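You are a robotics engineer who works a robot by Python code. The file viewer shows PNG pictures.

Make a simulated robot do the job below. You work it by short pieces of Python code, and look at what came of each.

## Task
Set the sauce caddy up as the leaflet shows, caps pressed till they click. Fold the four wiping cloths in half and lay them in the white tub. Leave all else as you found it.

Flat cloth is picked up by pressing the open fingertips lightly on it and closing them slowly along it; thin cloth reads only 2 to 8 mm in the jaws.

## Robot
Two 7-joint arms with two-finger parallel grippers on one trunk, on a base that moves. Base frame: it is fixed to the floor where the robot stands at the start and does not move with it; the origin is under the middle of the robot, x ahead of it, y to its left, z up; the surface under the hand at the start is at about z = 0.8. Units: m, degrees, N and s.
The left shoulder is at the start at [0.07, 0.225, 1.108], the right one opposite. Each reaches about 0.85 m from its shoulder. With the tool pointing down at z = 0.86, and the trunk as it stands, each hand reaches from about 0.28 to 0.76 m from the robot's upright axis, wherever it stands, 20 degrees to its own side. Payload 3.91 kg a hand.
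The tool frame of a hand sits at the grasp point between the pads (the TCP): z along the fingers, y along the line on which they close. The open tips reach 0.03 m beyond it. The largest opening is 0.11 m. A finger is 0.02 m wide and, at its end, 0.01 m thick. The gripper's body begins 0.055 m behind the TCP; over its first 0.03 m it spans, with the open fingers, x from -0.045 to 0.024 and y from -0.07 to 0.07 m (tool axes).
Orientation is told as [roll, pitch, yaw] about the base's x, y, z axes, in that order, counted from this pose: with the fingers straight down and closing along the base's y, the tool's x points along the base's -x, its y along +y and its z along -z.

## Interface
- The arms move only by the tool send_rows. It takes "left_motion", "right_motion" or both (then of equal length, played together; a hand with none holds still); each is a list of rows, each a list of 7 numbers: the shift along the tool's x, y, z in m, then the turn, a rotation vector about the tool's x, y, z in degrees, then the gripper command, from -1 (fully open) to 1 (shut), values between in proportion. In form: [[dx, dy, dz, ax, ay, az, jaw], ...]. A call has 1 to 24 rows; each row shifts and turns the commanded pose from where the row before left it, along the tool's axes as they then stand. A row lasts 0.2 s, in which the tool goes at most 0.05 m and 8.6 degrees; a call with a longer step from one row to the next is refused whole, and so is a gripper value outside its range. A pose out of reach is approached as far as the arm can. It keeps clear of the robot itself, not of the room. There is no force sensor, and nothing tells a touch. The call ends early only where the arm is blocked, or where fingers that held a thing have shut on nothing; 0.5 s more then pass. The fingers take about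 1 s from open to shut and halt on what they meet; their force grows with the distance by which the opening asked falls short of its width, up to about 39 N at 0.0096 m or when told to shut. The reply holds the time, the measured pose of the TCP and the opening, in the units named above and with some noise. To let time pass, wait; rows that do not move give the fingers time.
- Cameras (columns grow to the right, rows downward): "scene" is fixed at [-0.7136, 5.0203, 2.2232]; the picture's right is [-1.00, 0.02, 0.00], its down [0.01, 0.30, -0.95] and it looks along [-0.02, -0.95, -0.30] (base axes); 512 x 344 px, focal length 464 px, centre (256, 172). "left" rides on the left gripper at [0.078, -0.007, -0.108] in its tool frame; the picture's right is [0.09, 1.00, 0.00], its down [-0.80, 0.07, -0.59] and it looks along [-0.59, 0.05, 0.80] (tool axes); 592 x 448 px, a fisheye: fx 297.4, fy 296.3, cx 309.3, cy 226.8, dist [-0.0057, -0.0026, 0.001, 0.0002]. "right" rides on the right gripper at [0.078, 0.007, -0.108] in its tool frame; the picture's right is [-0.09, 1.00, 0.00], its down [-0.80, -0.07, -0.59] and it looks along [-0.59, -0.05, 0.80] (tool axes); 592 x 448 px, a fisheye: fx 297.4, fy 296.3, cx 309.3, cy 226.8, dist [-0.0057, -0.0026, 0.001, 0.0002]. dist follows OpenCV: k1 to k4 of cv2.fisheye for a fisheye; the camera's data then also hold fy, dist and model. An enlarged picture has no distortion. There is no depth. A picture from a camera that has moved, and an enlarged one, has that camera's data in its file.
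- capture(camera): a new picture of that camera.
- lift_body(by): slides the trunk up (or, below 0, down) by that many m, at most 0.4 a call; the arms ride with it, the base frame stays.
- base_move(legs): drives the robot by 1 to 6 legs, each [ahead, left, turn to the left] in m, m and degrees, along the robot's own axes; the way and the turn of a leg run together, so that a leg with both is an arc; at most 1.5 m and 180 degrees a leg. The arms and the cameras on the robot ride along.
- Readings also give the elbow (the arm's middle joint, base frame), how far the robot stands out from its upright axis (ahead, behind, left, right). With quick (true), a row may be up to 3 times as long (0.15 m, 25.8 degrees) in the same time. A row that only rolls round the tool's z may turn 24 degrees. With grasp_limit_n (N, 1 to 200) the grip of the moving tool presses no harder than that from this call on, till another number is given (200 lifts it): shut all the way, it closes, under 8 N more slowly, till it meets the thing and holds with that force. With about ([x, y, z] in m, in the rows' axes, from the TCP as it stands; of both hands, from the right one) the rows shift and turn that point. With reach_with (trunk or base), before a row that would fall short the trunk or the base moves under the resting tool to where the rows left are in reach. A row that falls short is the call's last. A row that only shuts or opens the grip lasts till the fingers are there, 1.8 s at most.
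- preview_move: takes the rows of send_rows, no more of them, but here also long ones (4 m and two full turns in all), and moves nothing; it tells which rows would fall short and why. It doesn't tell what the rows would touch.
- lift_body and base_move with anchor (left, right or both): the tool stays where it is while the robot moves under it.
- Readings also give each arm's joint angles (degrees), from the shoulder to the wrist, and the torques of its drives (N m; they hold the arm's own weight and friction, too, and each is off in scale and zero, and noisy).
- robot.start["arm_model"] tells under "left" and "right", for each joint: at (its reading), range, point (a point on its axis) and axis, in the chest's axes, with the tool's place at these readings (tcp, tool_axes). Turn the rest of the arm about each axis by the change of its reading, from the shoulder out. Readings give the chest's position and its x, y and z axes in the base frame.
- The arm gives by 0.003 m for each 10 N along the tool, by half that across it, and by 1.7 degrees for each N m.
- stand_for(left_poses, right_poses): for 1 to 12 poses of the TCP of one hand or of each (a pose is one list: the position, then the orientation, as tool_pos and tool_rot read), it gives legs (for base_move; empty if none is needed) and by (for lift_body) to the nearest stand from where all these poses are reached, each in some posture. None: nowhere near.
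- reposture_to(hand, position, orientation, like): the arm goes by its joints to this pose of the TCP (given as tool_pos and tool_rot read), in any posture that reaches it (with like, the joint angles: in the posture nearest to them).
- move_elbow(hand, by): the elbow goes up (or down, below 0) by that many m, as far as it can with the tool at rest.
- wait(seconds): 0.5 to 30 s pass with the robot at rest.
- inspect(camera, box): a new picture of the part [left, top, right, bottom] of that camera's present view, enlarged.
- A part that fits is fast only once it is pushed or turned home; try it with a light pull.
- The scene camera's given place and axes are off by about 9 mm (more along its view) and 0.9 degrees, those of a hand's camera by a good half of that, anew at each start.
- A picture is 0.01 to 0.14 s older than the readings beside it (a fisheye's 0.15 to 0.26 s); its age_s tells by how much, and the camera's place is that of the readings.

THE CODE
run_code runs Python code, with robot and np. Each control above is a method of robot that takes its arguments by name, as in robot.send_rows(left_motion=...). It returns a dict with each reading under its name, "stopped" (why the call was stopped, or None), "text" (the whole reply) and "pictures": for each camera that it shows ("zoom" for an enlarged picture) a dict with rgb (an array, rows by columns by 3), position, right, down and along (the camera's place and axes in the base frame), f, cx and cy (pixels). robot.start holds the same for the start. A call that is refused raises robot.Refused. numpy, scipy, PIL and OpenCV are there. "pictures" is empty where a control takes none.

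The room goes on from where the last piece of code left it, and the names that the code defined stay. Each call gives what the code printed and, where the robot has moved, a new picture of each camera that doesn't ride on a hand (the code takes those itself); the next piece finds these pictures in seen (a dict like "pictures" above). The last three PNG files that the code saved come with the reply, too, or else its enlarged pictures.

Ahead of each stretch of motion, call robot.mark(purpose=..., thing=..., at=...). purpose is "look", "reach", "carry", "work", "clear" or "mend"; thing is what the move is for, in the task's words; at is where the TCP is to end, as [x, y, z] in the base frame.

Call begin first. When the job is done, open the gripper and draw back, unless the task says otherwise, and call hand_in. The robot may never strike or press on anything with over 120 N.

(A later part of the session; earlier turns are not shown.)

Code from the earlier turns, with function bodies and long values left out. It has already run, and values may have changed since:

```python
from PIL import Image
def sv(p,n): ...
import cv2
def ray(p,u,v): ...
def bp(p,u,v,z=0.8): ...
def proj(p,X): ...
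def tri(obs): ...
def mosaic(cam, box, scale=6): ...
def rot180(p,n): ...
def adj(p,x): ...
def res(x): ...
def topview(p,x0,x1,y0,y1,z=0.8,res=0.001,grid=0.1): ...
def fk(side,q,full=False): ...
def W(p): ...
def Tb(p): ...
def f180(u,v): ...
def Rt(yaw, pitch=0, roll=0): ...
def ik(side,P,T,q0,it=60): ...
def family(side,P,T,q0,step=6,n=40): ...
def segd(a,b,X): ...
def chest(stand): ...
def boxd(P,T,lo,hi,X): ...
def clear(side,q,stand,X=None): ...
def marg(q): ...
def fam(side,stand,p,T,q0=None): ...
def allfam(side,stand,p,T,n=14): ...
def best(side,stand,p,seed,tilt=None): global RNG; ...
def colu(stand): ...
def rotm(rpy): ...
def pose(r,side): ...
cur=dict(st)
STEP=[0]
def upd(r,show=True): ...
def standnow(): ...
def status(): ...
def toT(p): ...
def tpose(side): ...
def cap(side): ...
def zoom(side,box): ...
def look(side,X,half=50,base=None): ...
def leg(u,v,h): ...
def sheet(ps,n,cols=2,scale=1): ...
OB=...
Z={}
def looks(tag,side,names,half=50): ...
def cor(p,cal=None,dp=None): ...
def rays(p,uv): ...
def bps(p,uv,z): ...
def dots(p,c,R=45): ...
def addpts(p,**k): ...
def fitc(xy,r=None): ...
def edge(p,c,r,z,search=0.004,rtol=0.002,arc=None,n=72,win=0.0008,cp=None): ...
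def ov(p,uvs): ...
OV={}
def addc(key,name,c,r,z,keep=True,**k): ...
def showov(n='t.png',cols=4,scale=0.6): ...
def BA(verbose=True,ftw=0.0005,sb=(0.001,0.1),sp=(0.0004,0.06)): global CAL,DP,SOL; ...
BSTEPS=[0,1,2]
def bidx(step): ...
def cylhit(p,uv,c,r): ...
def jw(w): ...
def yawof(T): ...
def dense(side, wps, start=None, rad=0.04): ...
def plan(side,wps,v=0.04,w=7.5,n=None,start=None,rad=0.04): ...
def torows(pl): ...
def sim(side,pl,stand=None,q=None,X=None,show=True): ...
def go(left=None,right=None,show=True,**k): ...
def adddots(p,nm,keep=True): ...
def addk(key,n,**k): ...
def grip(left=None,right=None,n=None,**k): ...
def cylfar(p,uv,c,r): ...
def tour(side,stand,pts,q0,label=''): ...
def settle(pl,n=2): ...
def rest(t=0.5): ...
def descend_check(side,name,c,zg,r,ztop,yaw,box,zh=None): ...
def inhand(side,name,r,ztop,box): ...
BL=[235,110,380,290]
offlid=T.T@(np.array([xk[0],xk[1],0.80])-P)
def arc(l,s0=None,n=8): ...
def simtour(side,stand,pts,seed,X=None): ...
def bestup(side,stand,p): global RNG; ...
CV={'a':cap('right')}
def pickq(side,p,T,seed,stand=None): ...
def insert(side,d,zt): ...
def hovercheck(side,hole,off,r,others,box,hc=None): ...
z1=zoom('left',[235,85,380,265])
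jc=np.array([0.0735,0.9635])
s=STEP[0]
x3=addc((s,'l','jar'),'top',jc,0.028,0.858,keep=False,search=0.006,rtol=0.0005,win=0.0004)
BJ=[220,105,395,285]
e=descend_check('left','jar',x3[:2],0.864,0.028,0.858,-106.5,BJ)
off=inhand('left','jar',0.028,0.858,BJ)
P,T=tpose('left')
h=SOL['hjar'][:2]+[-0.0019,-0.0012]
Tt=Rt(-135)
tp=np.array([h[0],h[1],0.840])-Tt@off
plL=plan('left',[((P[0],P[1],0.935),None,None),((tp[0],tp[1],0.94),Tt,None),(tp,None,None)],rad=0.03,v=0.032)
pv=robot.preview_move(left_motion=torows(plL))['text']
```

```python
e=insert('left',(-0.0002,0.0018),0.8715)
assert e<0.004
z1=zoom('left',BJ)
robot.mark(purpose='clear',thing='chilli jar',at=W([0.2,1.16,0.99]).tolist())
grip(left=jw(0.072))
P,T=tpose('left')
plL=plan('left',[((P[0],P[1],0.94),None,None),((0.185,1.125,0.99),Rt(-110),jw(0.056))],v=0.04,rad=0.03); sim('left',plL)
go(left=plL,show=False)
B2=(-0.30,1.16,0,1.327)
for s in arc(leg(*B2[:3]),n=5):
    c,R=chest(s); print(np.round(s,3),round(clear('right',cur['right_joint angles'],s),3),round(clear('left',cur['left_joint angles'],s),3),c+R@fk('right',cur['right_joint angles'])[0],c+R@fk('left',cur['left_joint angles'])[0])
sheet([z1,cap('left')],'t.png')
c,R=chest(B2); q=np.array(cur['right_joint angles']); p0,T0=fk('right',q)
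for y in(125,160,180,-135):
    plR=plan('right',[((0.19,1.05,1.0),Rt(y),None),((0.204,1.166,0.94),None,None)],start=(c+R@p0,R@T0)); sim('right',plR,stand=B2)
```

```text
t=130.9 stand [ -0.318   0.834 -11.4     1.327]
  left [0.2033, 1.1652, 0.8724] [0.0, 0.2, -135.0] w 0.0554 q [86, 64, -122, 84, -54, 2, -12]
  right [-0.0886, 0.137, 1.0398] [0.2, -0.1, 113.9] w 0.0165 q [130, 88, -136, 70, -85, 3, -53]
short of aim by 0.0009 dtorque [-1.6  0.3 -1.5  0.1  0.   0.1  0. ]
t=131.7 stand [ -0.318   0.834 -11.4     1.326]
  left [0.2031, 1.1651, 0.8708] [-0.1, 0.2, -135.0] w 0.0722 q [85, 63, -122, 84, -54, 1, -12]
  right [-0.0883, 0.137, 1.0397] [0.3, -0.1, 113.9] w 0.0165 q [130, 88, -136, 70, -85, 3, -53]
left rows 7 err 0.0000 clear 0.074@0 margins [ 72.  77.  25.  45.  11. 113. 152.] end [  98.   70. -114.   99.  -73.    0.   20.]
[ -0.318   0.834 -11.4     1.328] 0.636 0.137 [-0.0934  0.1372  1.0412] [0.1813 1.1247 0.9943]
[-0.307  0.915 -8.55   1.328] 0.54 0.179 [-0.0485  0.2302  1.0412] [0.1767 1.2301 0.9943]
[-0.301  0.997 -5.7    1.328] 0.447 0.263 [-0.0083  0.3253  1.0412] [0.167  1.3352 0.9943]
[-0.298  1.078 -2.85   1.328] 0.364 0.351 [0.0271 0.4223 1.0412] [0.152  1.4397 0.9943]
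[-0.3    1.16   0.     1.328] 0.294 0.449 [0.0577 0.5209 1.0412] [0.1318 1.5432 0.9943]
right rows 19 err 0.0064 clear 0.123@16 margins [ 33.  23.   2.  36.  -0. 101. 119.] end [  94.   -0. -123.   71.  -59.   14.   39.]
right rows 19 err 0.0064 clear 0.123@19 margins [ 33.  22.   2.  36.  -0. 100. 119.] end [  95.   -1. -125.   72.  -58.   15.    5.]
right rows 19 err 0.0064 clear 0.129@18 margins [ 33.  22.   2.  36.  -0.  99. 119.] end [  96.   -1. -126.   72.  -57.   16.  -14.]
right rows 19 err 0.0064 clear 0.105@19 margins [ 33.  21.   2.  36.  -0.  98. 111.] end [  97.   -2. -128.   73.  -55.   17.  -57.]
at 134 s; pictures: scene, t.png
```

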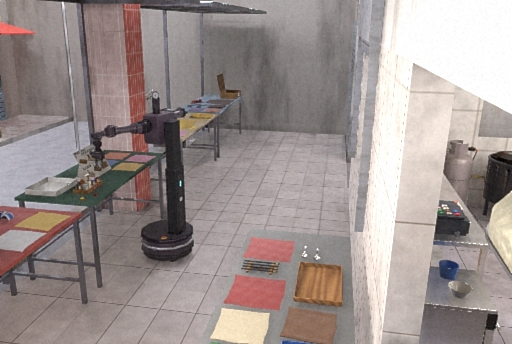

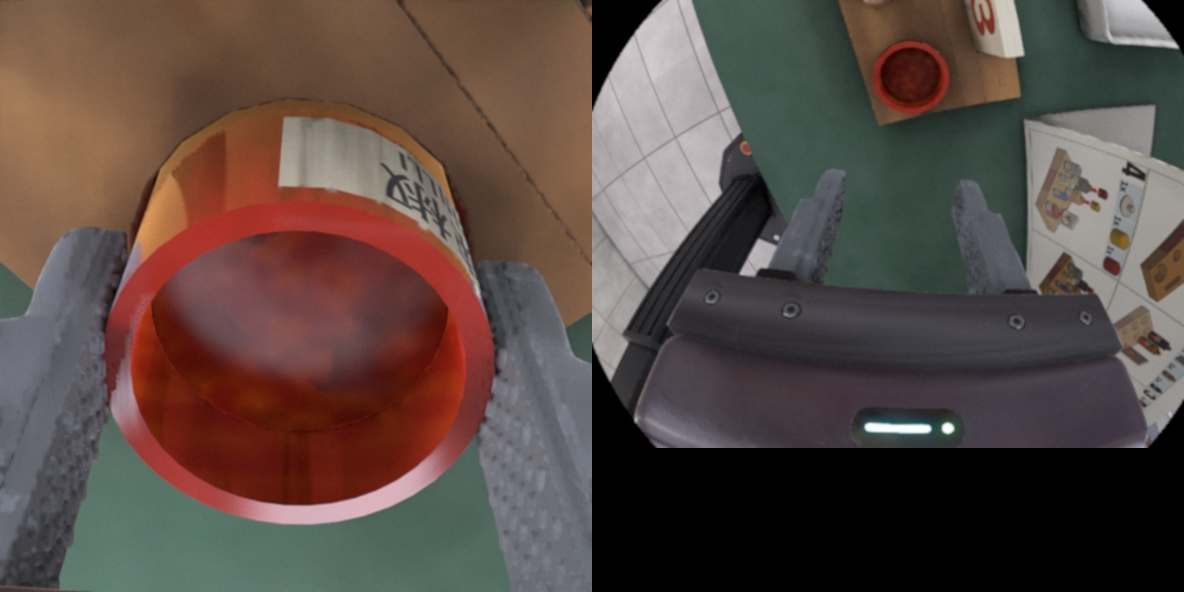

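```python
robot.mark(purpose='carry',thing='lid onto the chilli jar',at=W([0.204,1.166,0.91]).tolist())
upd(robot.base_move(legs=[leg(*B2[:3])])); BSTEPS.append(STEP[0])
CV['e']=cap('right')
yr=yawof(tpose('right')[1])
plR=plan('right',[((0.18,1.06,1.0),Rt(yr+5),None),((0.204,1.166,0.975),None,None),((0.204,1.166,0.926),None,None)],v=0.045)
sim('right',plR); pv=robot.preview_move(right_motion=torows(plR))['text']; print(pv); assert pv.startswith('every')
go(right=plR,show=False); rest()
s=STEP[0]; P,T=tpose('right'); lc=P+T@offlid; a=yawof(T)+180; print('plug bottom',lc)
Z[s,'r','lid']=zoom('right',[220,80,385,245])
xl=addc((s,'r','lid'),'lid',lc[:2],0.0287,lc[2]+0.011,keep=False,search=0.0015,rtol=0.0003,win=0.0003,arc=(a-80,a+80))
xj=addc((s,'r','lid'),'jar',(0.204,1.166),0.028,0.866,keep=False,search=0.003,rtol=0.0001,win=0.0003,arc=(a-60,a+60))
OV[0]=(cap('right'),[]); OV[1]=(cap('left'),[]); OV[2]=(Z[s,'r','lid'].copy(),[]); showov('t.png',2,1)
```

```text
t=136.6 stand [-0.301  1.165 -0.5    1.328]
  left [0.1395, 1.5478, 0.9903] [-0.1, 0.0, -98.8] w 0.0551 q [98, 71, -114, 101, -74, 0, 21]
  right [0.0595, 0.5253, 1.0402] [0.3, 0.0, 124.9] w 0.0165 q [130, 88, -137, 70, -84, 3, -53]
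right rows 18 err 0.0009 clear 0.133@18 margins [ 34.  22.   2.  35.   2.  99. 120.] end [  93.   -1. -125.   70.  -58.   14.   33.]
every row is in reach
t=141.3 stand [-0.301  1.165 -0.5    1.328]
  left [0.14, 1.5485, 0.9899] [0.0, 0.0, -98.8] w 0.0551 q [98, 71, -114, 101, -74, -1, 21]
  right [0.2041, 1.1672, 0.9266] [0.0, 0.0, 129.9] w 0.0165 q [89, 3, -117, 72, -64, 7, 30]
plug bottom [0.2045 1.1671 0.8745]
(65, 'r', 'lid') lid [0.2056, 1.1659, 0.0281] 33
(65, 'r', 'lid') jar [0.2051, 1.166, 0.0279] 58
at 141 s; pictures: scene, t.png
```

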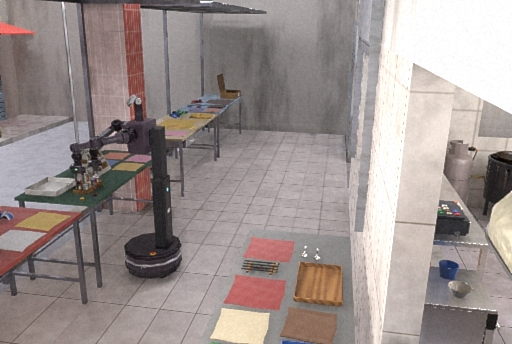

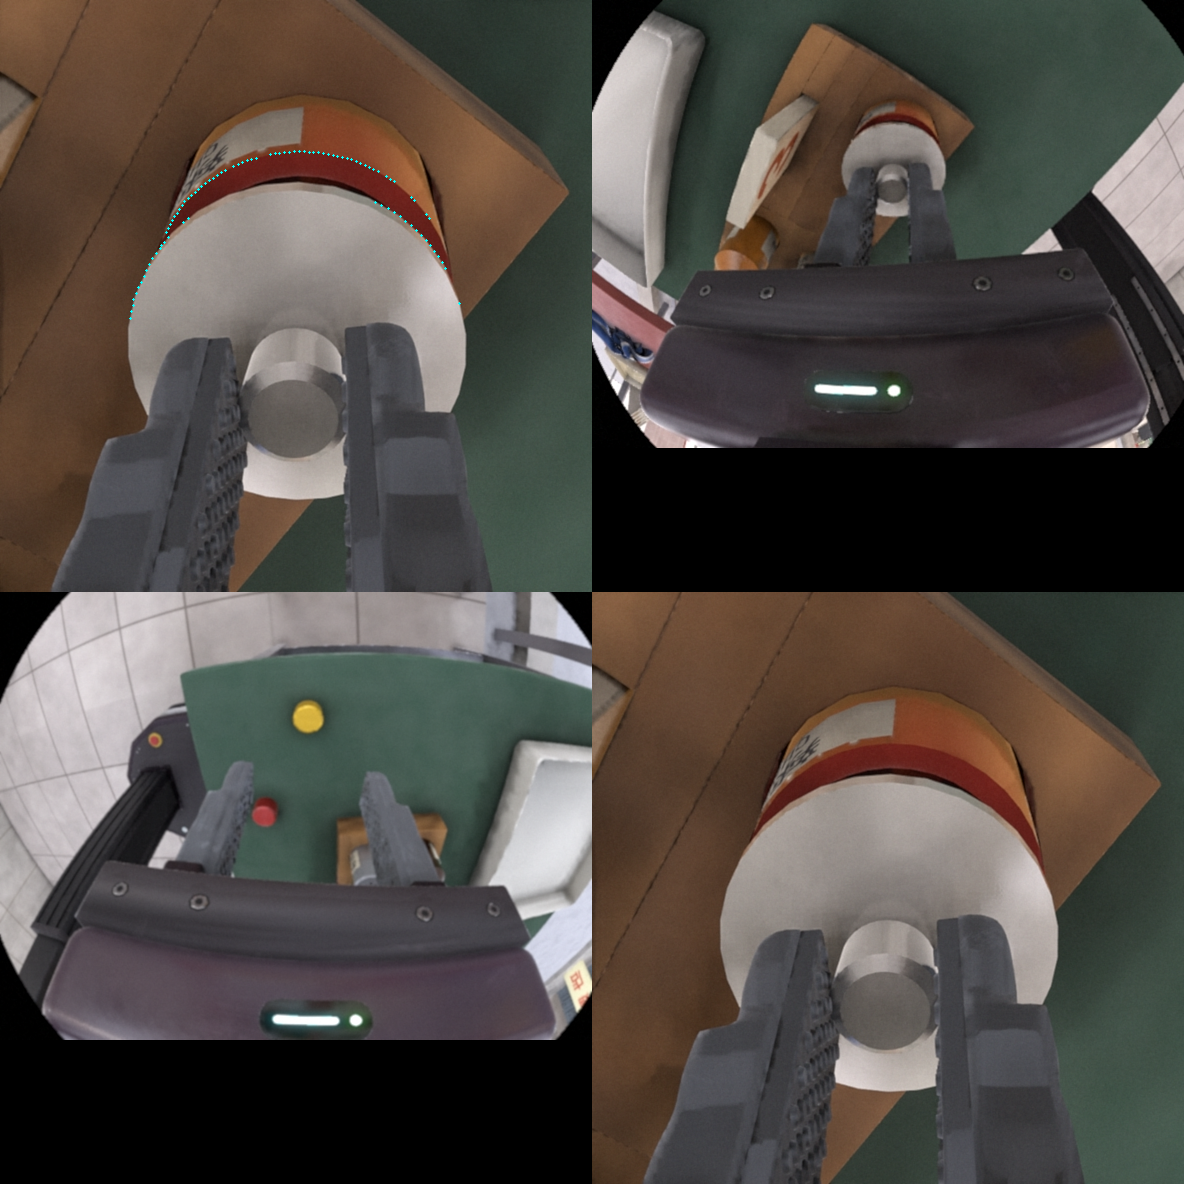

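```python
xk=addc((65,'r','lid'),'knob',lc[:2],0.0069,lc[2]+0.031,keep=False,search=0.002,rtol=0.0001,win=0.0003); OV.clear()
d=np.array([0.205,1.1661])-(xk[:2]+lc[:2])/2; print(d)
robot.mark(purpose='work',thing='lid of the chilli jar',at=W([0.205,1.166,0.908]).tolist())
e=insert('right',d,0.907); rest()
s=STEP[0]; Z[s,'r','lid']=zoom('right',[220,80,385,245])
z=robot.inspect(camera='scene',box=[70,170,110,200])['pictures']['zoom']
sheet([Z[s,'r','lid'],z],'t.png')
```

```text
(65, 'r', 'lid') knob [0.2049, 1.1672, 0.0069] 70
[ 0.0003 -0.001 ]
t=142.5 stand [-0.301  1.165 -0.5    1.328]
  left [0.1387, 1.5484, 0.9906] [0.0, 0.0, -98.8] w 0.0551 q [98, 71, -114, 101, -74, -1, 21]
  right [0.2043, 1.1662, 0.9128] [0.0, 0.0, 129.9] w 0.0165 q [87, 2, -118, 69, -63, 7, 29]
short of aim by 0.0058 dtorque [-5.7 -0.3 -3.1 -0.   0.6 -0.2 -0.1]
t=143.0 stand [-0.301  1.165 -0.5    1.328]
  left [0.1392, 1.5484, 0.99] [0.0, 0.0, -98.8] w 0.0551 q [98, 71, -114, 101, -74, 0, 21]
  right [0.2044, 1.1662, 0.9128] [0.0, 0.0, 129.9] w 0.0165 q [87, 2, -118, 69, -63, 7, 29]
at 143 s; pictures: scene, t.png
```

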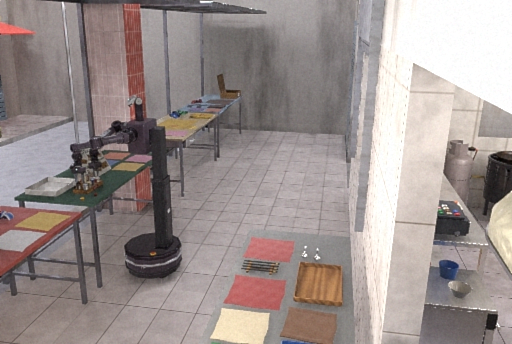

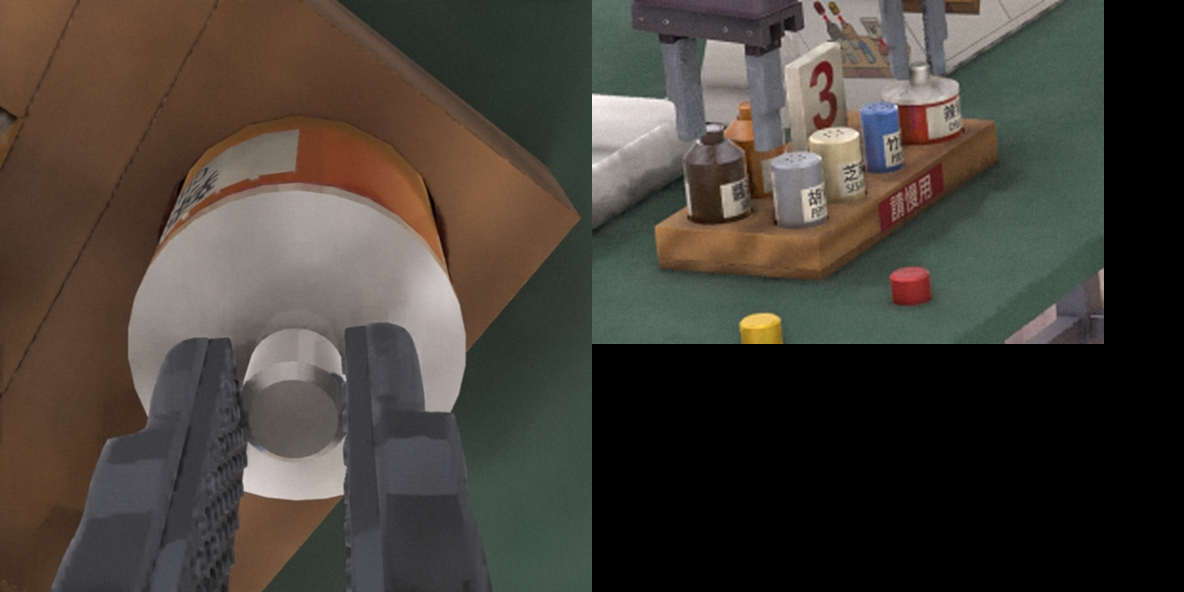

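```python
zz=zoom('right',[280,105,325,150]); 
p33=Z[33,'r','lid']; c33=(0.5955,0.8215)
for r in(0.028,0.0287,0.029,0.030): print(r,'on table: lower',cylhit(p33,(304,43),c33,r),'upper',cylhit(p33,(304,53),c33,r))
p=Z[24,'r','lid']; 
Image.fromarray(cv2.resize(p['rgb'][200:400,90:330],None,fx=3,fy=3,interpolation=cv2.INTER_CUBIC)).save('t2.png')
z=robot.inspect(camera='scene',box=[90,170,104,182])['pictures']['zoom']
sheet([zz,z],'t.png')
print([cylhit(Z[67,'r','lid'],uv,(0.205,1.166),r) for uv,r in[((297,184),0.029),((296,170),0.028),((299,130),0.028)]])
print([cylhit(Z[65,'r','lid'],uv,(0.205,1.166),r) for uv,r in[((302,152),0.028),((302,143),0.028),((303,108),0.028)]])
```

```text
0.028 on table: lower (354, np.float64(0.8045)) upper (354, np.float64(0.809))
0.0287 on table: lower (354, np.float64(0.8069)) upper (354, np.float64(0.8113))
0.029 on table: lower (354, np.float64(0.8079)) upper (354, np.float64(0.8123))
0.03 on table: lower (354, np.float64(0.8113)) upper (354, np.float64(0.8156))
[(304, np.float64(0.8708)), (305, np.float64(0.8599)), (305, np.float64(0.8346))]
[(304, np.float64(0.8665)), (304, np.float64(0.8609)), (305, np.float64(0.8355))]
at 143 s; pictures: t2.png, t.png
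```

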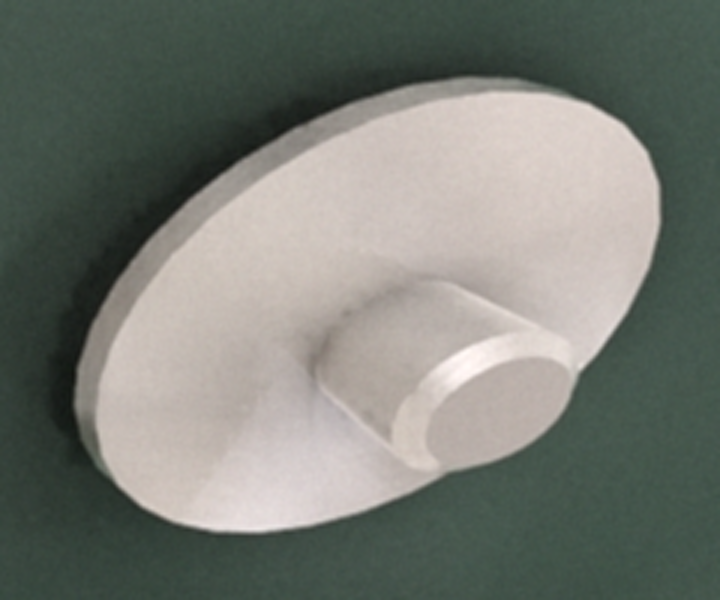

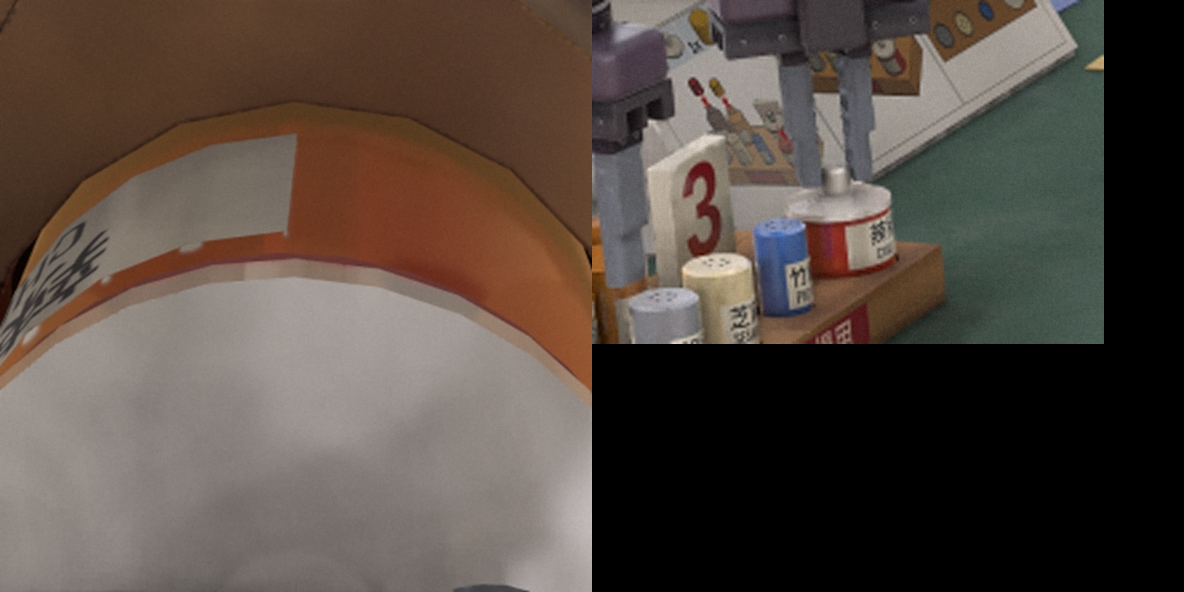

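```python
s=STEP[0]; OB.update(ycap=(0.136,1.521,0.815),rcap=(0.08,1.427,0.815)); looks(s,'left',['ycap','rcap'],35)
b=cor(cap('left')); yc=bp(b,308,717-592,z=0.817); print(yc,bp(b,265,812-592,z=0.815))
xy=addc((s,'l','ycap'),'y',yc[:2],0.0135,0.816,keep=False,search=0.004,rtol=0.001,win=0.0003)
xy2=addc((s,'l','ycap'),'y',xy[:2],0.0115,0.818,keep=False,search=0.001,rtol=0.001,win=0.0003)
xy3=addc((s,'l','ycap'),'y',xy[:2],xy[2],0.80,keep=False,search=0.002,rtol=0.0002,win=0.0003,arc=(20,140))
robot.mark(purpose='clear',thing='lid of the chilli jar',at=W([0.15,1.0,1.0]).tolist())
upd(robot.send_rows(right_motion=[[0,0,-0.005,0,0,0,1]]),False)
grip(right=jw(0.04))
P,T=tpose('right')
plR=plan('right',[((P[0],P[1],0.975),None,None),((0.14,1.02,1.0),Rt(150),None)],v=0.035,rad=0.03)
plL=plan('left',[((xy[0],xy[1],0.90),Rt(-90),jw(0.05))],n=len(plR)-1)
sim('right',plR); sim('left',plL)
robot.mark(purpose='reach',thing='yellow cap',at=W([xy[0],xy[1],0.834]).tolist())
go(plL,plR,show=False); rest()
s=STEP[0]; looks(s,'left',['ycap'],35)
x1=addc((s,'l','ycap'),'y',xy[:2],xy[2],0.816,keep=False,search=0.004,rtol=0.0005,win=0.0003)
x2=addc((s,'l','ycap'),'y',x1[:2],xy2[2],0.818,keep=False,search=0.001,rtol=0.0005,win=0.0003)
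x3=addc((s,'l','ycap'),'y',x1[:2],x1[2],0.80,keep=False,search=0.002,rtol=0.0002,win=0.0003,arc=(30,150))
OV[0]=(cap('left'),[]); OV[1]=(look('right',(0.205,1.166,0.87),45),[]); showov('t.png',2,1)
```

```text
[0.1361 1.5395 0.817 ] [0.0794 1.431  0.815 ]
(67, 'l', 'ycap') y [0.1369, 1.5368, 0.014] 45
(67, 'l', 'ycap') y [0.1369, 1.5368, 0.012] 72
(67, 'l', 'ycap') y [0.1369, 1.5376, 0.014] 47
t=145.2 stand [-0.301  1.165 -0.5    1.328]
  left [0.14, 1.5486, 0.99] [0.0, 0.0, -98.8] w 0.0551 q [98, 71, -114, 101, -74, -1, 21]
  right [0.2041, 1.1645, 0.9113] [0.1, 0.0, 129.9] w 0.0406 q [87, 3, -118, 70, -63, 6, 29]
right rows 8 err 0.0000 clear 0.126@0 margins [ 67.  24.  28.  38.  16. 105. 142.] end [ 103.   33. -119.  106.  -66.    5.   10.]
left rows 8 err 0.0000 clear 0.428@8 margins [ 72.  77.  30.  45.  11. 112. 143.] end [  86.   64. -117.   92.  -60.   -3.   29.]
t=148.5 stand [-0.301  1.165 -0.5    1.327]
  left [0.1362, 1.5359, 0.9007] [-0.2, -0.3, -89.8] w 0.0522 q [86, 66, -116, 95, -61, -4, 30]
  right [0.1392, 1.0201, 1.0004] [-0.1, 0.1, 149.9] w 0.0406 q [103, 35, -119, 109, -67, 4, 12]
(71, 'l', 'ycap') y [0.1371, 1.5366, 0.0141] 50
(71, 'l', 'ycap') y [0.137, 1.5365, 0.012] 72
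(71, 'l', 'ycap') y [0.1354, 1.5343, 0.0141] 3
at 149 s; pictures: scene, t.png
```

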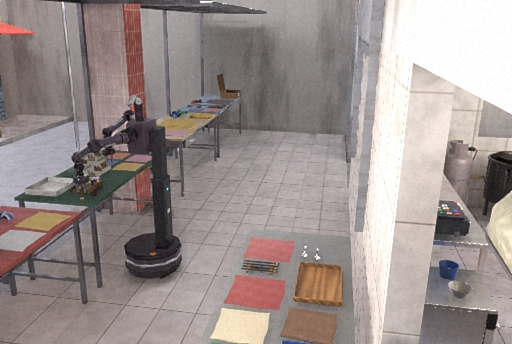

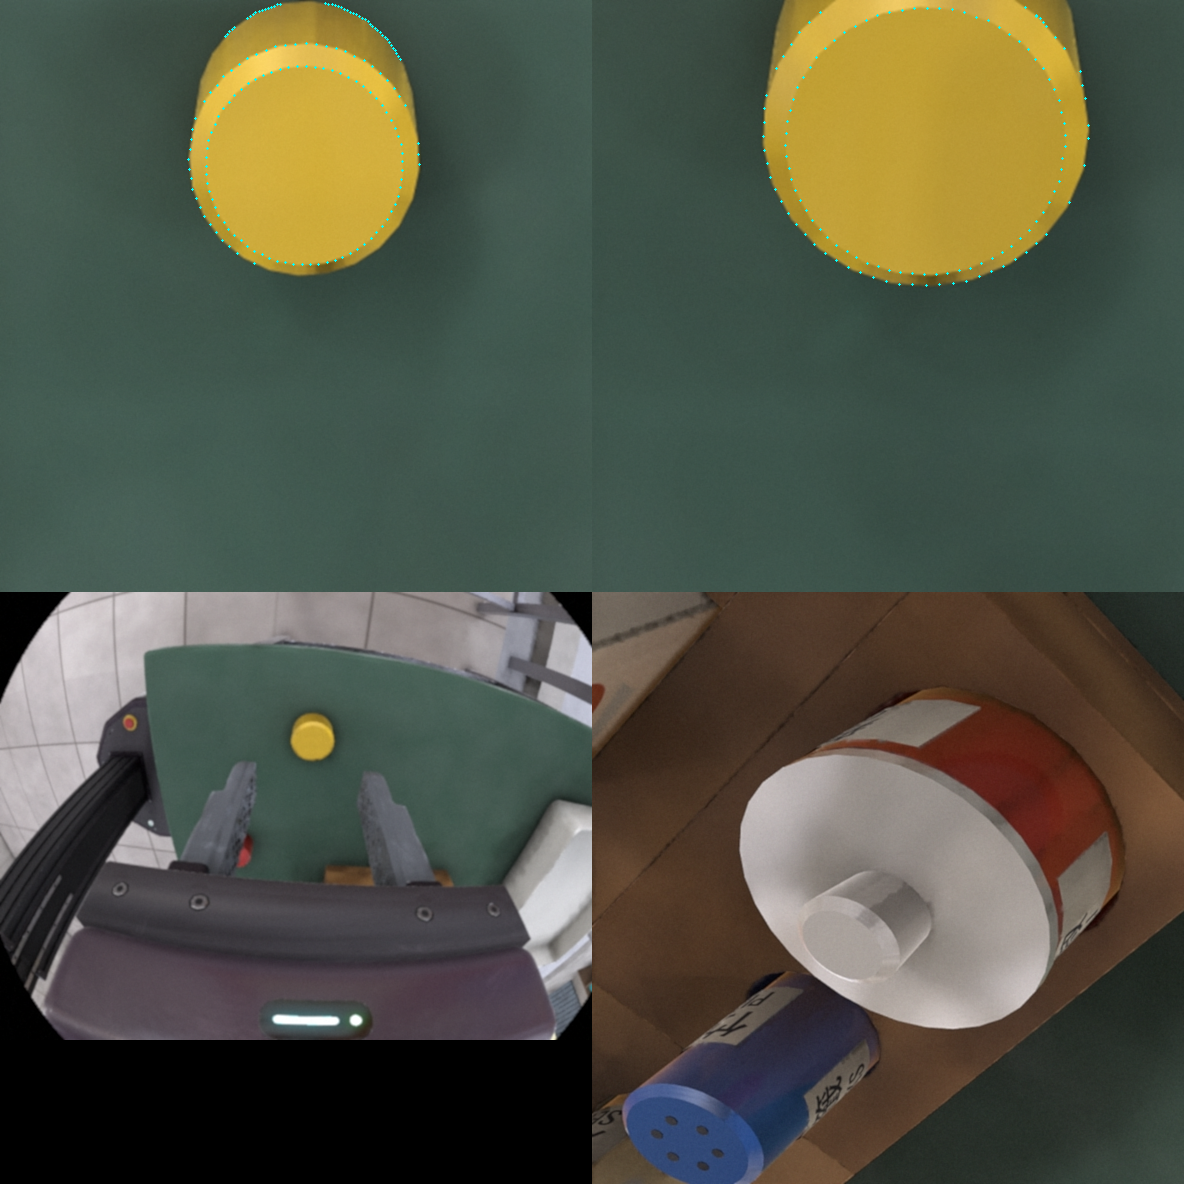

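```python
BC=[255,125,365,235]
e=descend_check('left','ycap',x2[:2]+[0.001,0],0.8335,0.012,0.818,-90,BC,zh=0.86)
assert e<0.004
grip(left=1,n=200)
def capinhand(name):
    s=STEP[0]; Z[s,'l',name]=zoom('left',BC); P,T=tpose('left'); a=yawof(T)+180
    xt=addc((s,'l',name),'top',P[:2],0.012,0.818,keep=False,search=0.003,rtol=0.0003,win=0.0003)
    xb=addc((s,'l',name),'bot',xt[:2],0.014,0.80,keep=False,search=0.002,rtol=0.0001,win=0.0003,arc=(a-60,a+60))
    ot=T.T@(np.array([xt[0],xt[1],0.818])-P); ob=T.T@(np.array([xb[0],xb[1],0.80])-P); print('top',ot,'bottom',ob); return ot,ob
ot,ob=capinhand('ycap'); showov('t.png',2,1)
```

```text
left rows 5 err 0.0000 clear 0.417@5 margins [ 85.  81.  29.  51.  24. 112. 143.] end [  77.   58. -118.   83.  -51.   -3.   27.]
(72, 'l', 'ycap') top [0.137, 1.5368, 0.0121] 60
TCP [0.1379 1.5367 0.8337] off [-0.0009  0.0002]
t=151.3 stand [-0.301  1.165 -0.5    1.328]
  left [0.1381, 1.5369, 0.8336] [0.4, 0.1, -90.3] w 0.0267 q [78, 59, -119, 86, -50, -4, 28]
  right [0.1392, 1.02, 1.0004] [-0.1, 0.1, 149.9] w 0.0406 q [103, 35, -119, 109, -67, 4, 12]
(73, 'l', 'ycap') top [0.1372, 1.5368, 0.0121] 59
(73, 'l', 'ycap') bot [0.137, 1.5387, 0.0138] 58
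top [-0.0001 -0.001   0.0156] bottom [ 0.0017 -0.0013  0.0336]
at 151 s; pictures: scene, t.png
```

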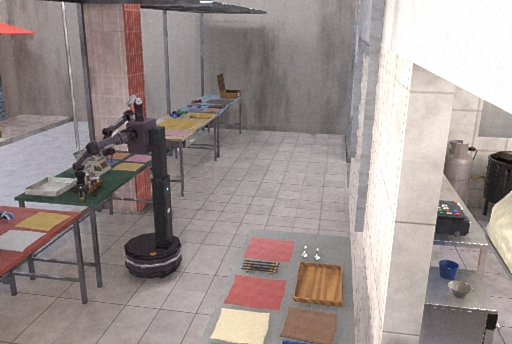

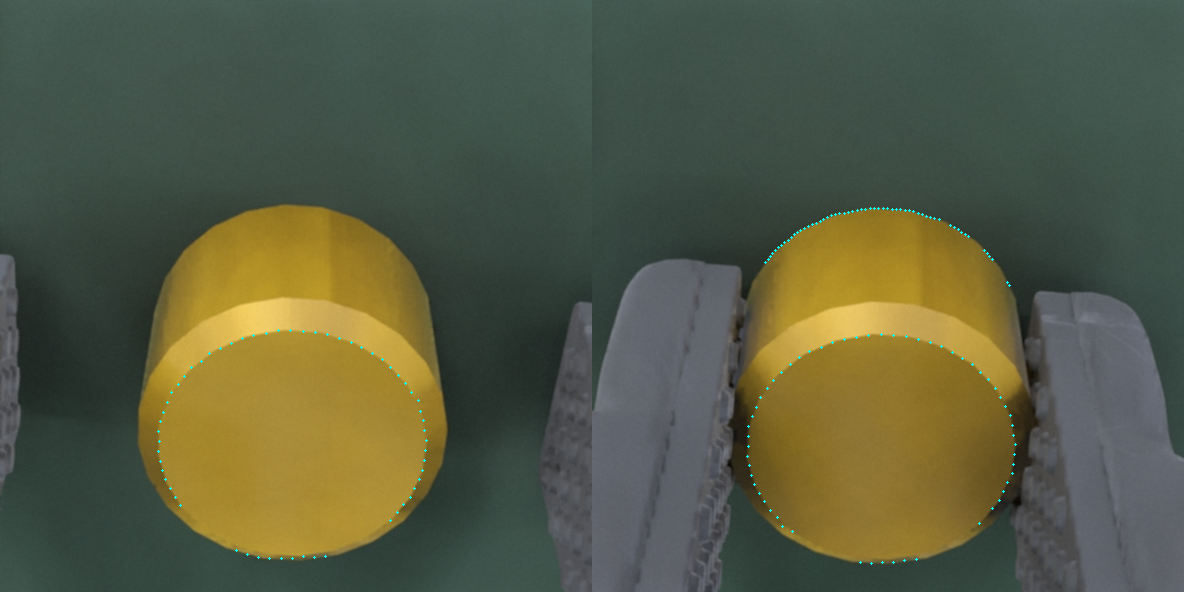

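```python
offc=np.array([0.0015,-0.0012,0.0336])
P,T=tpose('left'); h=SOL['horg'][:2]; Tt=Rt(-90); tp=np.array([h[0],h[1],0.93])-Tt@offc
plL=plan('left',[((P[0],P[1],0.90),None,None),((0.17,1.47,0.975),Tt,None),((tp[0]-0.02,tp[1]+0.035,0.975),None,None),(tp,None,None)],rad=0.04,v=0.04)
sim('left',plL); pv=robot.preview_move(left_motion=torows(plL))['text']; print(pv); assert pv.startswith('every')
robot.mark(purpose='carry',thing='yellow cap onto the vinegar bottle',at=W([tp[0],tp[1],0.925]).tolist())
go(left=plL,show=False); rest()
def neckcheck(h):
    s=STEP[0]; P,T=tpose('left'); cb=P+T@offc; a=yawof(T)+180
    Z[s,'l','neck']=zoom('left',[250,90,375,225]); key=(s,'l','neck')
    xs=addc(key,'sh',h,0.022,0.879,keep=False,search=0.004,rtol=0.0002,win=0.0003,arc=(a-95,a+95))
    xn=addc(key,'neck',xs[:2],0.008,0.901,keep=False,search=0.0012,rtol=0.0001,win=0.0003,arc=(a-75,a+75))
    xb=addc(key,'bot',cb[:2],0.014,cb[2],keep=False,search=0.001,rtol=0.0001,win=0.0003,arc=(a-60,a+60)); print('cap by hand',cb)
    OV[0]=(cap('left'),[]); showov('t.png',2,1); return xs,xn,xb,cb
xs,xn,xb,cb=neckcheck(h)
```

```text
left rows 11 err 0.0000 clear 0.190@11 margins [ 77.  46.  28.  48.  12. 109. 125.] end [  89.   23. -109.   68.  -71.    6.   47.]
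every row is in reach
t=155.0 stand [-0.301  1.165 -0.5    1.327]
  left [0.2663, 1.3109, 0.9616] [-0.2, 0.2, -89.7] w 0.0267 q [89, 23, -109, 70, -72, 6, 49]
  right [0.1393, 1.0189, 0.9997] [-0.2, 0.1, 149.9] w 0.0406 q [104, 35, -119, 109, -67, 4, 12]
(75, 'l', 'neck') sh [0.2617, 1.3128, 0.022] 65
(75, 'l', 'neck') neck [0.2617, 1.3126, 0.008] 72
(75, 'l', 'neck') bot [0.2648, 1.3127, 0.0138] 72
cap by hand [0.265  1.3125 0.928 ]
at 155 s; pictures: scene, t.png
```

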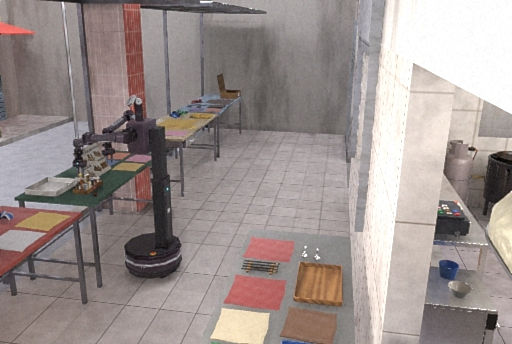

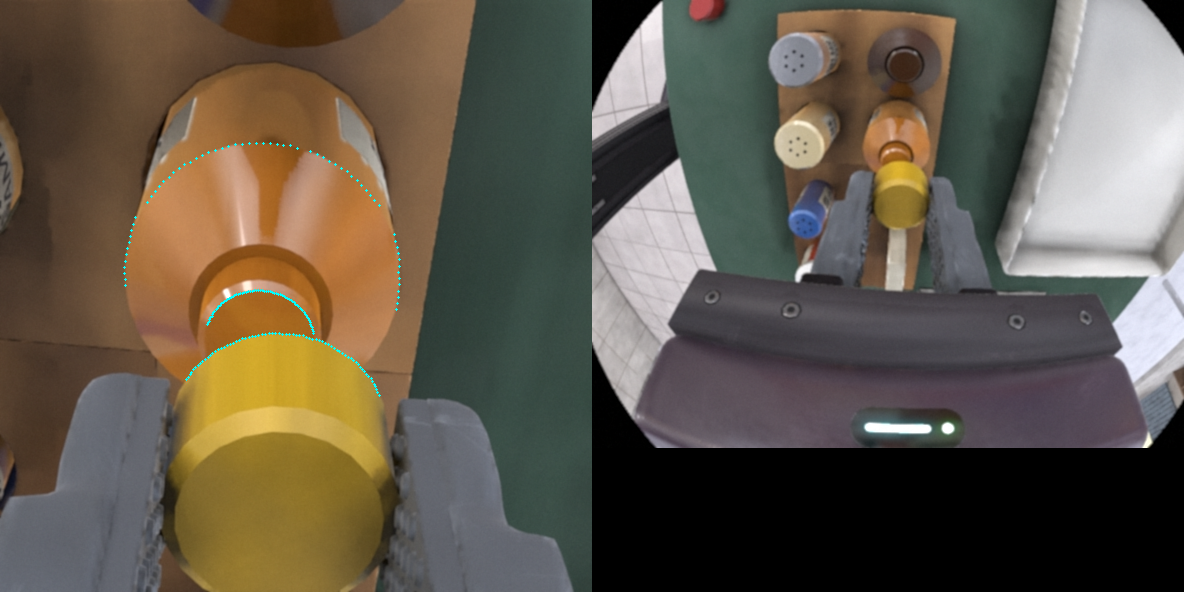

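```python
print('neck base',cylhit(Z[75,'l','neck'],(260,245),xn,0.011),cylhit(Z[75,'l','neck'],(260,256),xn,0.009))
def fz(side,dq):
    c,R=chest(standnow()); p,t,pts,axs=fk(side,cur[side+'_joint angles'],True); J=np.cross(axs,p-pts)
    return (R@np.linalg.lstsq(J[:5],-np.array(dq)[:5],rcond=None)[0]).round(1)
P,T=tpose('left'); d=xn[:2]-(xb[:2]+cb[:2])/2; print(d)
robot.mark(purpose='work',thing='yellow cap on the vinegar bottle',at=W([P[0]+d[0],P[1]+d[1],0.92]).tolist())
aim=0.8945+0.0336
go(left=plan('left',[((P[0]+d[0],P[1]+d[1],P[2]-0.012),None,None),((P[0]+d[0],P[1]+d[1],aim),None,None)],v=0.008,rad=0.002),show=False); rest()
tq0=np.array(cur['left_joint torques']); print('cap bottom',tpose('left')[0][2]-0.0336,'aim',aim-0.0336)
def capview():
    s=STEP[0]; Z[s,'l','cap']=zoom('left',[250,100,375,235]); P,T=tpose('left'); a=yawof(T)+180; key=(s,'l','cap'); cb=P+T@offc
    xs=addc(key,'sh',cb[:2],0.022,0.879,keep=False,search=0.003,rtol=0.0002,win=0.0003,arc=(a-60,a+60))
    xt=addc(key,'top',cb[:2],0.0118,cb[2]+0.021,keep=False,search=0.003,rtol=0.0004,win=0.0003); print('cap by hand',cb); OV.clear()
    return Z[s,'l','cap']
z1=capview(); sheet([z1,robot.inspect(camera='scene',box=[72,172,90,186])['pictures']['zoom']],'t.png')
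```

```text
neck base (95, np.float64(0.8913)) (95, np.float64(0.8904))
[-0.0032  0.0001]
t=157.0 stand [-0.301  1.165 -0.5    1.327]
  left [0.2631, 1.3115, 0.928] [-0.2, 0.2, -89.7] w 0.0267 q [86, 22, -110, 68, -68, 4, 48]
  right [0.1394, 1.019, 0.9998] [-0.2, 0.1, 149.9] w 0.0406 q [104, 35, -119, 109, -67, 4, 12]
cap bottom 0.8944000000000001 aim 0.8945
(77, 'l', 'cap') sh [0.2616, 1.3127, 0.0219] 68
(77, 'l', 'cap') top [0.2616, 1.3133, 0.0118] 59
cap by hand [0.2617 1.3131 0.8944]
at 157 s; pictures: scene, t.png
```

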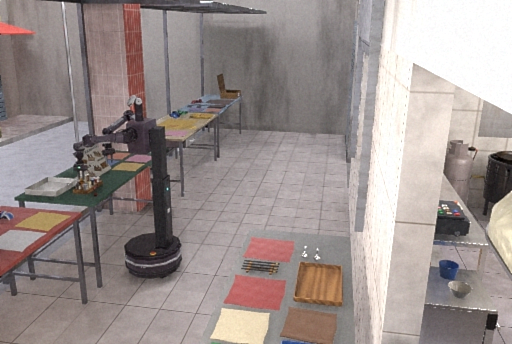

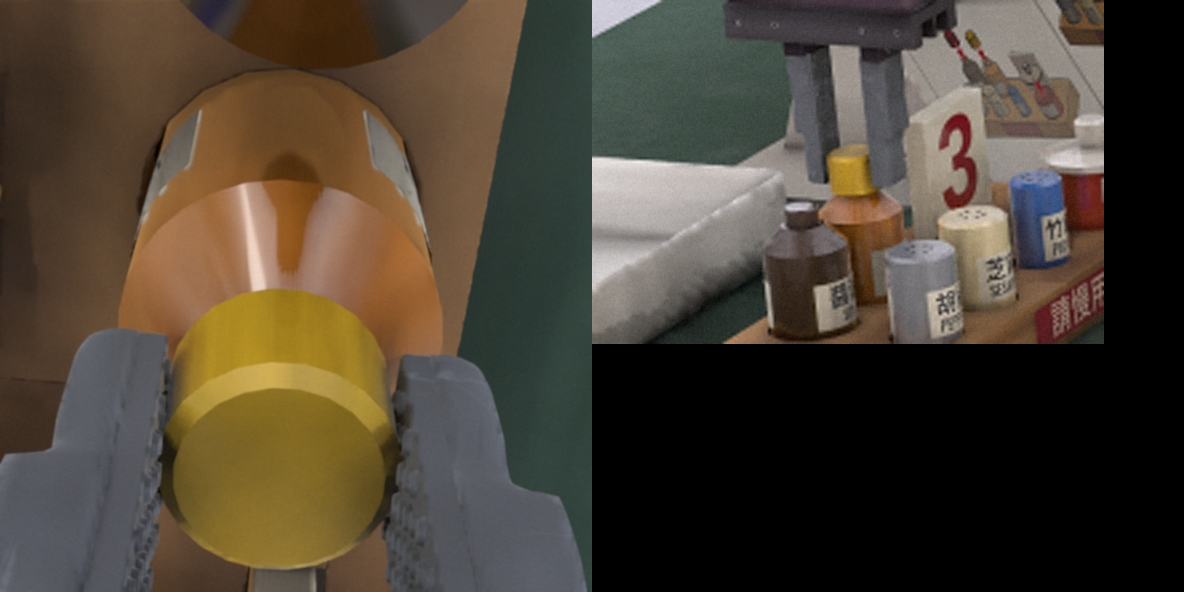

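```python
def press(step,n):
    global aim
    for i in range(n):
        upd(robot.send_rows(left_motion=[[0,0,step/2,0,0,0,1]]*2),False); aim-=step
        P,T=tpose('left'); print('aim %.4f  is %.4f  short %.4f'%(aim-0.0336,P[2]-0.0336,P[2]-aim),'F',fz('left',np.array(cur['left_joint torques'])-tq0),P[:2],cur['left_grip_width'])
        if cur['stopped']: break
press(0.003,4)
z1=capview(); sheet([z1,robot.inspect(camera='scene',box=[72,172,90,186])['pictures']['zoom']],'t.png')
```

```text
aim 0.8915  is 0.8942  short 0.0027 F [ 0.4 -0.3  5.7] [0.2629 1.3116] 0.0267
aim 0.8885  is 0.8932  short 0.0047 F [-0.5  0.2 10.7] [0.2631 1.3118] 0.0267
aim 0.8855  is 0.8932  short 0.0077 F [-2.8  1.7 18.9] [0.2634 1.3117] 0.0267
aim 0.8825  is 0.8931  short 0.0106 F [-4.1  0.3 25.8] [0.2634 1.3117] 0.0267
(81, 'l', 'cap') sh [0.2621, 1.3126, 0.0219] 68
(81, 'l', 'cap') top [0.2622, 1.3136, 0.0118] 61
cap by hand [0.2622 1.3133 0.8931]
at 160 s; pictures: scene, t.png
```

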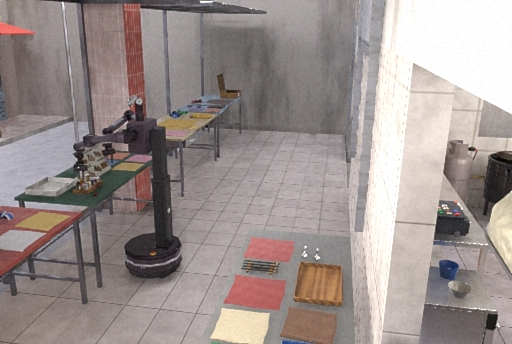

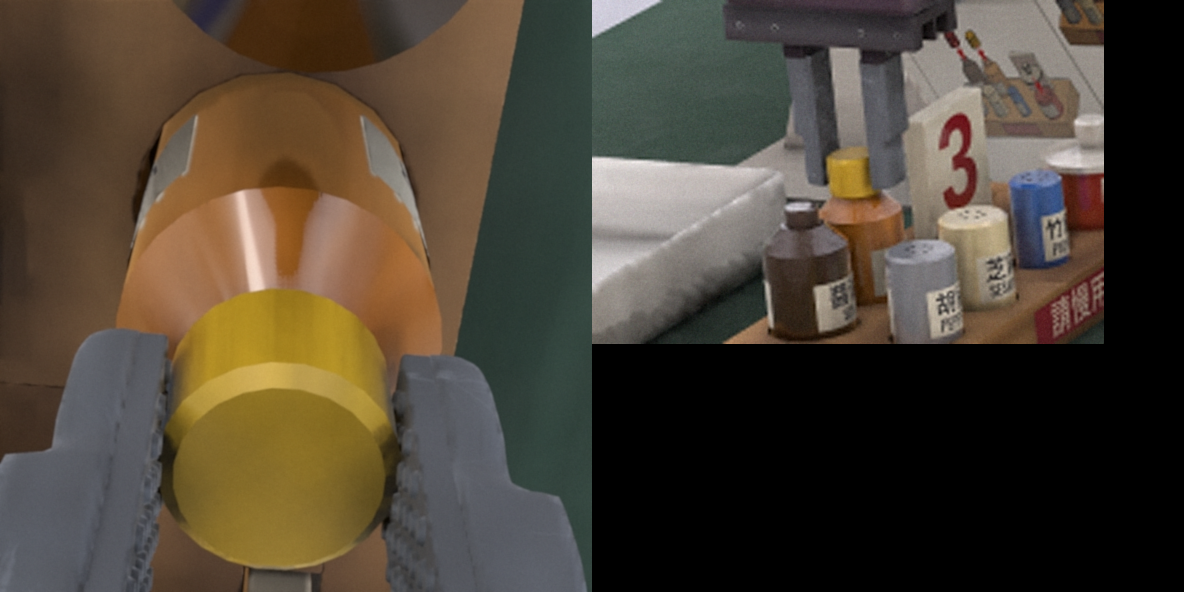

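```python
def pulltest():
    global aim
    P,T=tpose('left'); up=P[2]-aim+0.004
    upd(robot.send_rows(left_motion=[[0,0,-up/4,0,0,0,1]]*4),False); aim+=up; rest()
    P2,T=tpose('left'); print('rose',P2[2]-P[2],'F',fz('left',np.array(cur['left_joint torques'])-tq0))
    return capview()
z2=pulltest()
sheet([z1,z2,robot.inspect(camera='scene',box=[72,172,90,186])['pictures']['zoom']],'t.png')
```

```text
t=161.7 stand [-0.301  1.165 -0.5    1.327]
  left [0.263, 1.3116, 0.9306] [-0.2, 0.2, -89.7] w 0.0267 q [86, 23, -110, 68, -69, 4, 48]
  right [0.1395, 1.0189, 1.0] [-0.2, 0.1, 149.9] w 0.0406 q [104, 35, -119, 109, -67, 4, 12]
rose 0.0039000000000000146 F [ 0.7 -0.5 -2.9]
(83, 'l', 'cap') sh [0.2618, 1.3103, 0.0224] 68
(83, 'l', 'cap') top [0.2618, 1.3133, 0.0118] 60
cap by hand [0.2617 1.3132 0.897 ]
at 162 s; pictures: scene, t.png
```

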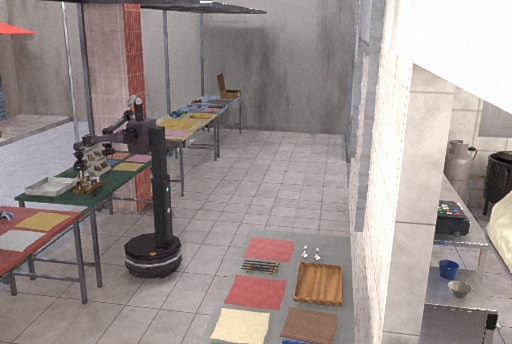

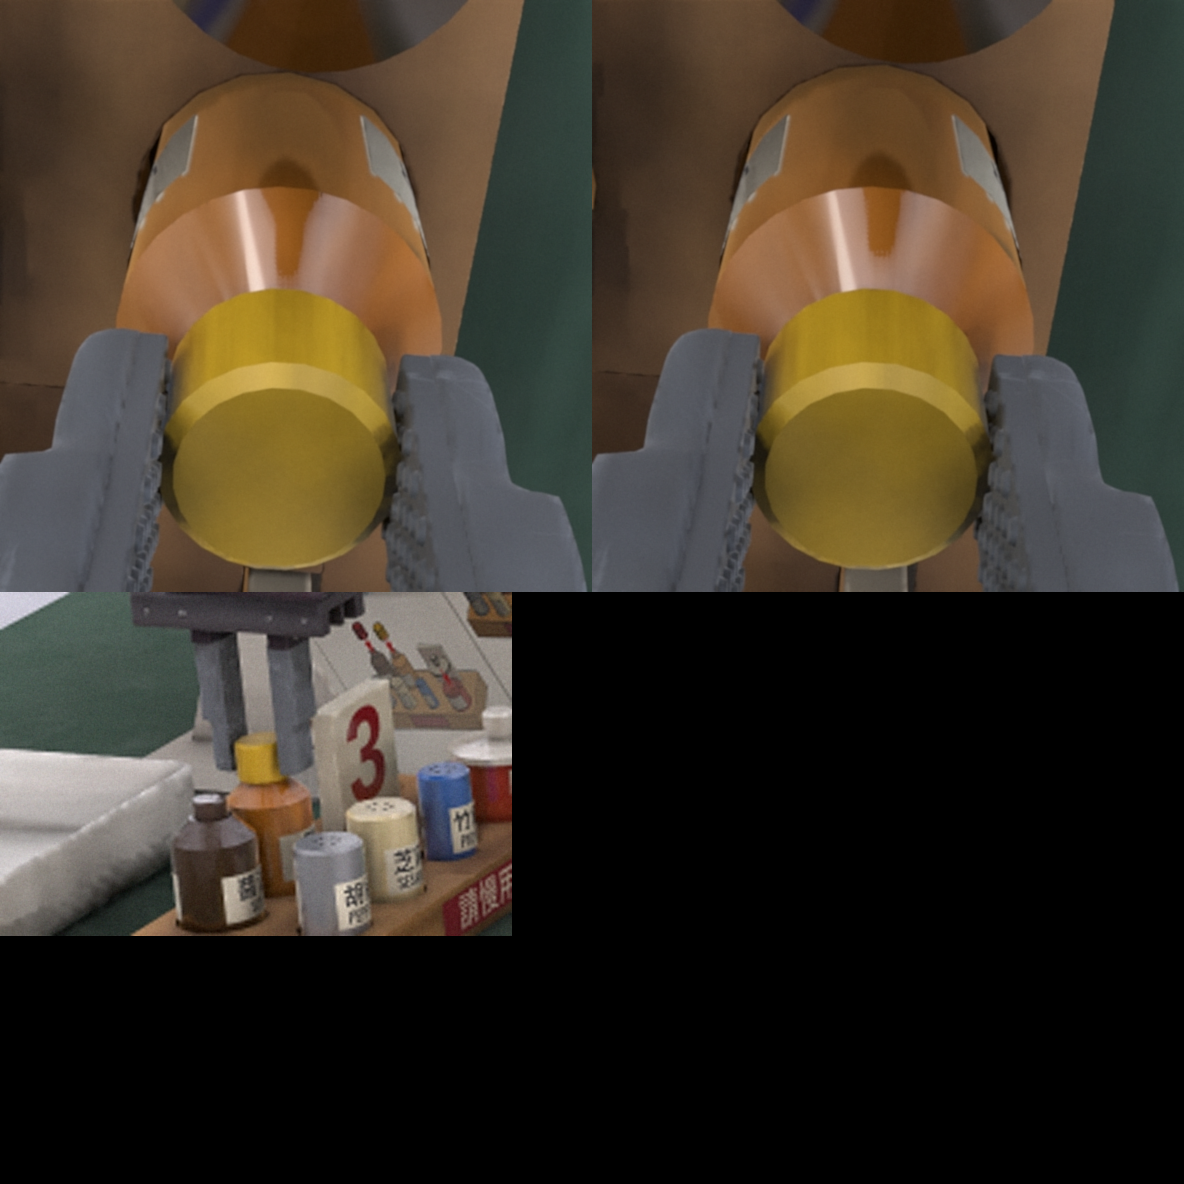

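```python
upd(robot.send_rows(left_motion=[[0,0,0.0022,0,0,0,1]]*2),False)
robot.mark(purpose='clear',thing='yellow cap',at=W([0.26,1.313,0.97]).tolist())
grip(left=jw(0.048))
P,T=tpose('left'); rc=np.array([0.080,1.4295])
plL=plan('left',[((P[0],P[1],0.975),None,None),((0.11,1.41,0.965),None,None),((*rc,0.90),Rt(-90),jw(0.052))],rad=0.04,v=0.04)
sim('left',plL)
robot.mark(purpose='reach',thing='red cap',at=W([*rc,0.834]).tolist())
go(left=plL,show=False); rest()
s=STEP[0]; OB['rcap']=(*rc,0.815); looks(s,'left',['rcap'],40)
x1=addc((s,'l','rcap'),'r',rc,0.014,0.819,keep=False,search=0.006,rtol=0.0002,win=0.0003)
x2=addc((s,'l','rcap'),'r',x1[:2],0.012,0.821,keep=False,search=0.002,rtol=0.0003,win=0.0003)
OV[0]=(cap('left'),[]); showov('t.png',2,1)
```

```text
t=163.0 stand [-0.301  1.165 -0.5    1.327]
  left [0.2633, 1.3111, 0.926] [-0.3, 0.2, -89.7] w 0.0476 q [85, 22, -110, 68, -69, 4, 48]
  right [0.1397, 1.0189, 0.9996] [-0.2, 0.1, 149.9] w 0.0406 q [104, 35, -119, 109, -67, 4, 12]
left rows 9 err 0.0000 clear 0.183@0 margins [ 80.  44.  32.  33.  11. 102. 118.] end [  83.   60. -115.  110.  -62.  -13.   48.]
t=166.4 stand [-0.301  1.165 -0.5    1.327]
  left [0.0796, 1.4303, 0.9006] [0.0, 0.0, -90.2] w 0.0505 q [87, 60, -119, 112, -60, -14, 50]
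  right [0.1392, 1.0198, 0.9999] [-0.1, 0.1, 149.9] w 0.0406 q [104, 35, -119, 109, -66, 4, 12]
(87, 'l', 'rcap') r [0.079, 1.4272, 0.0138] 69
(87, 'l', 'rcap') r [0.079, 1.4272, 0.0118] 71
at 166 s; pictures: scene, t.png
```

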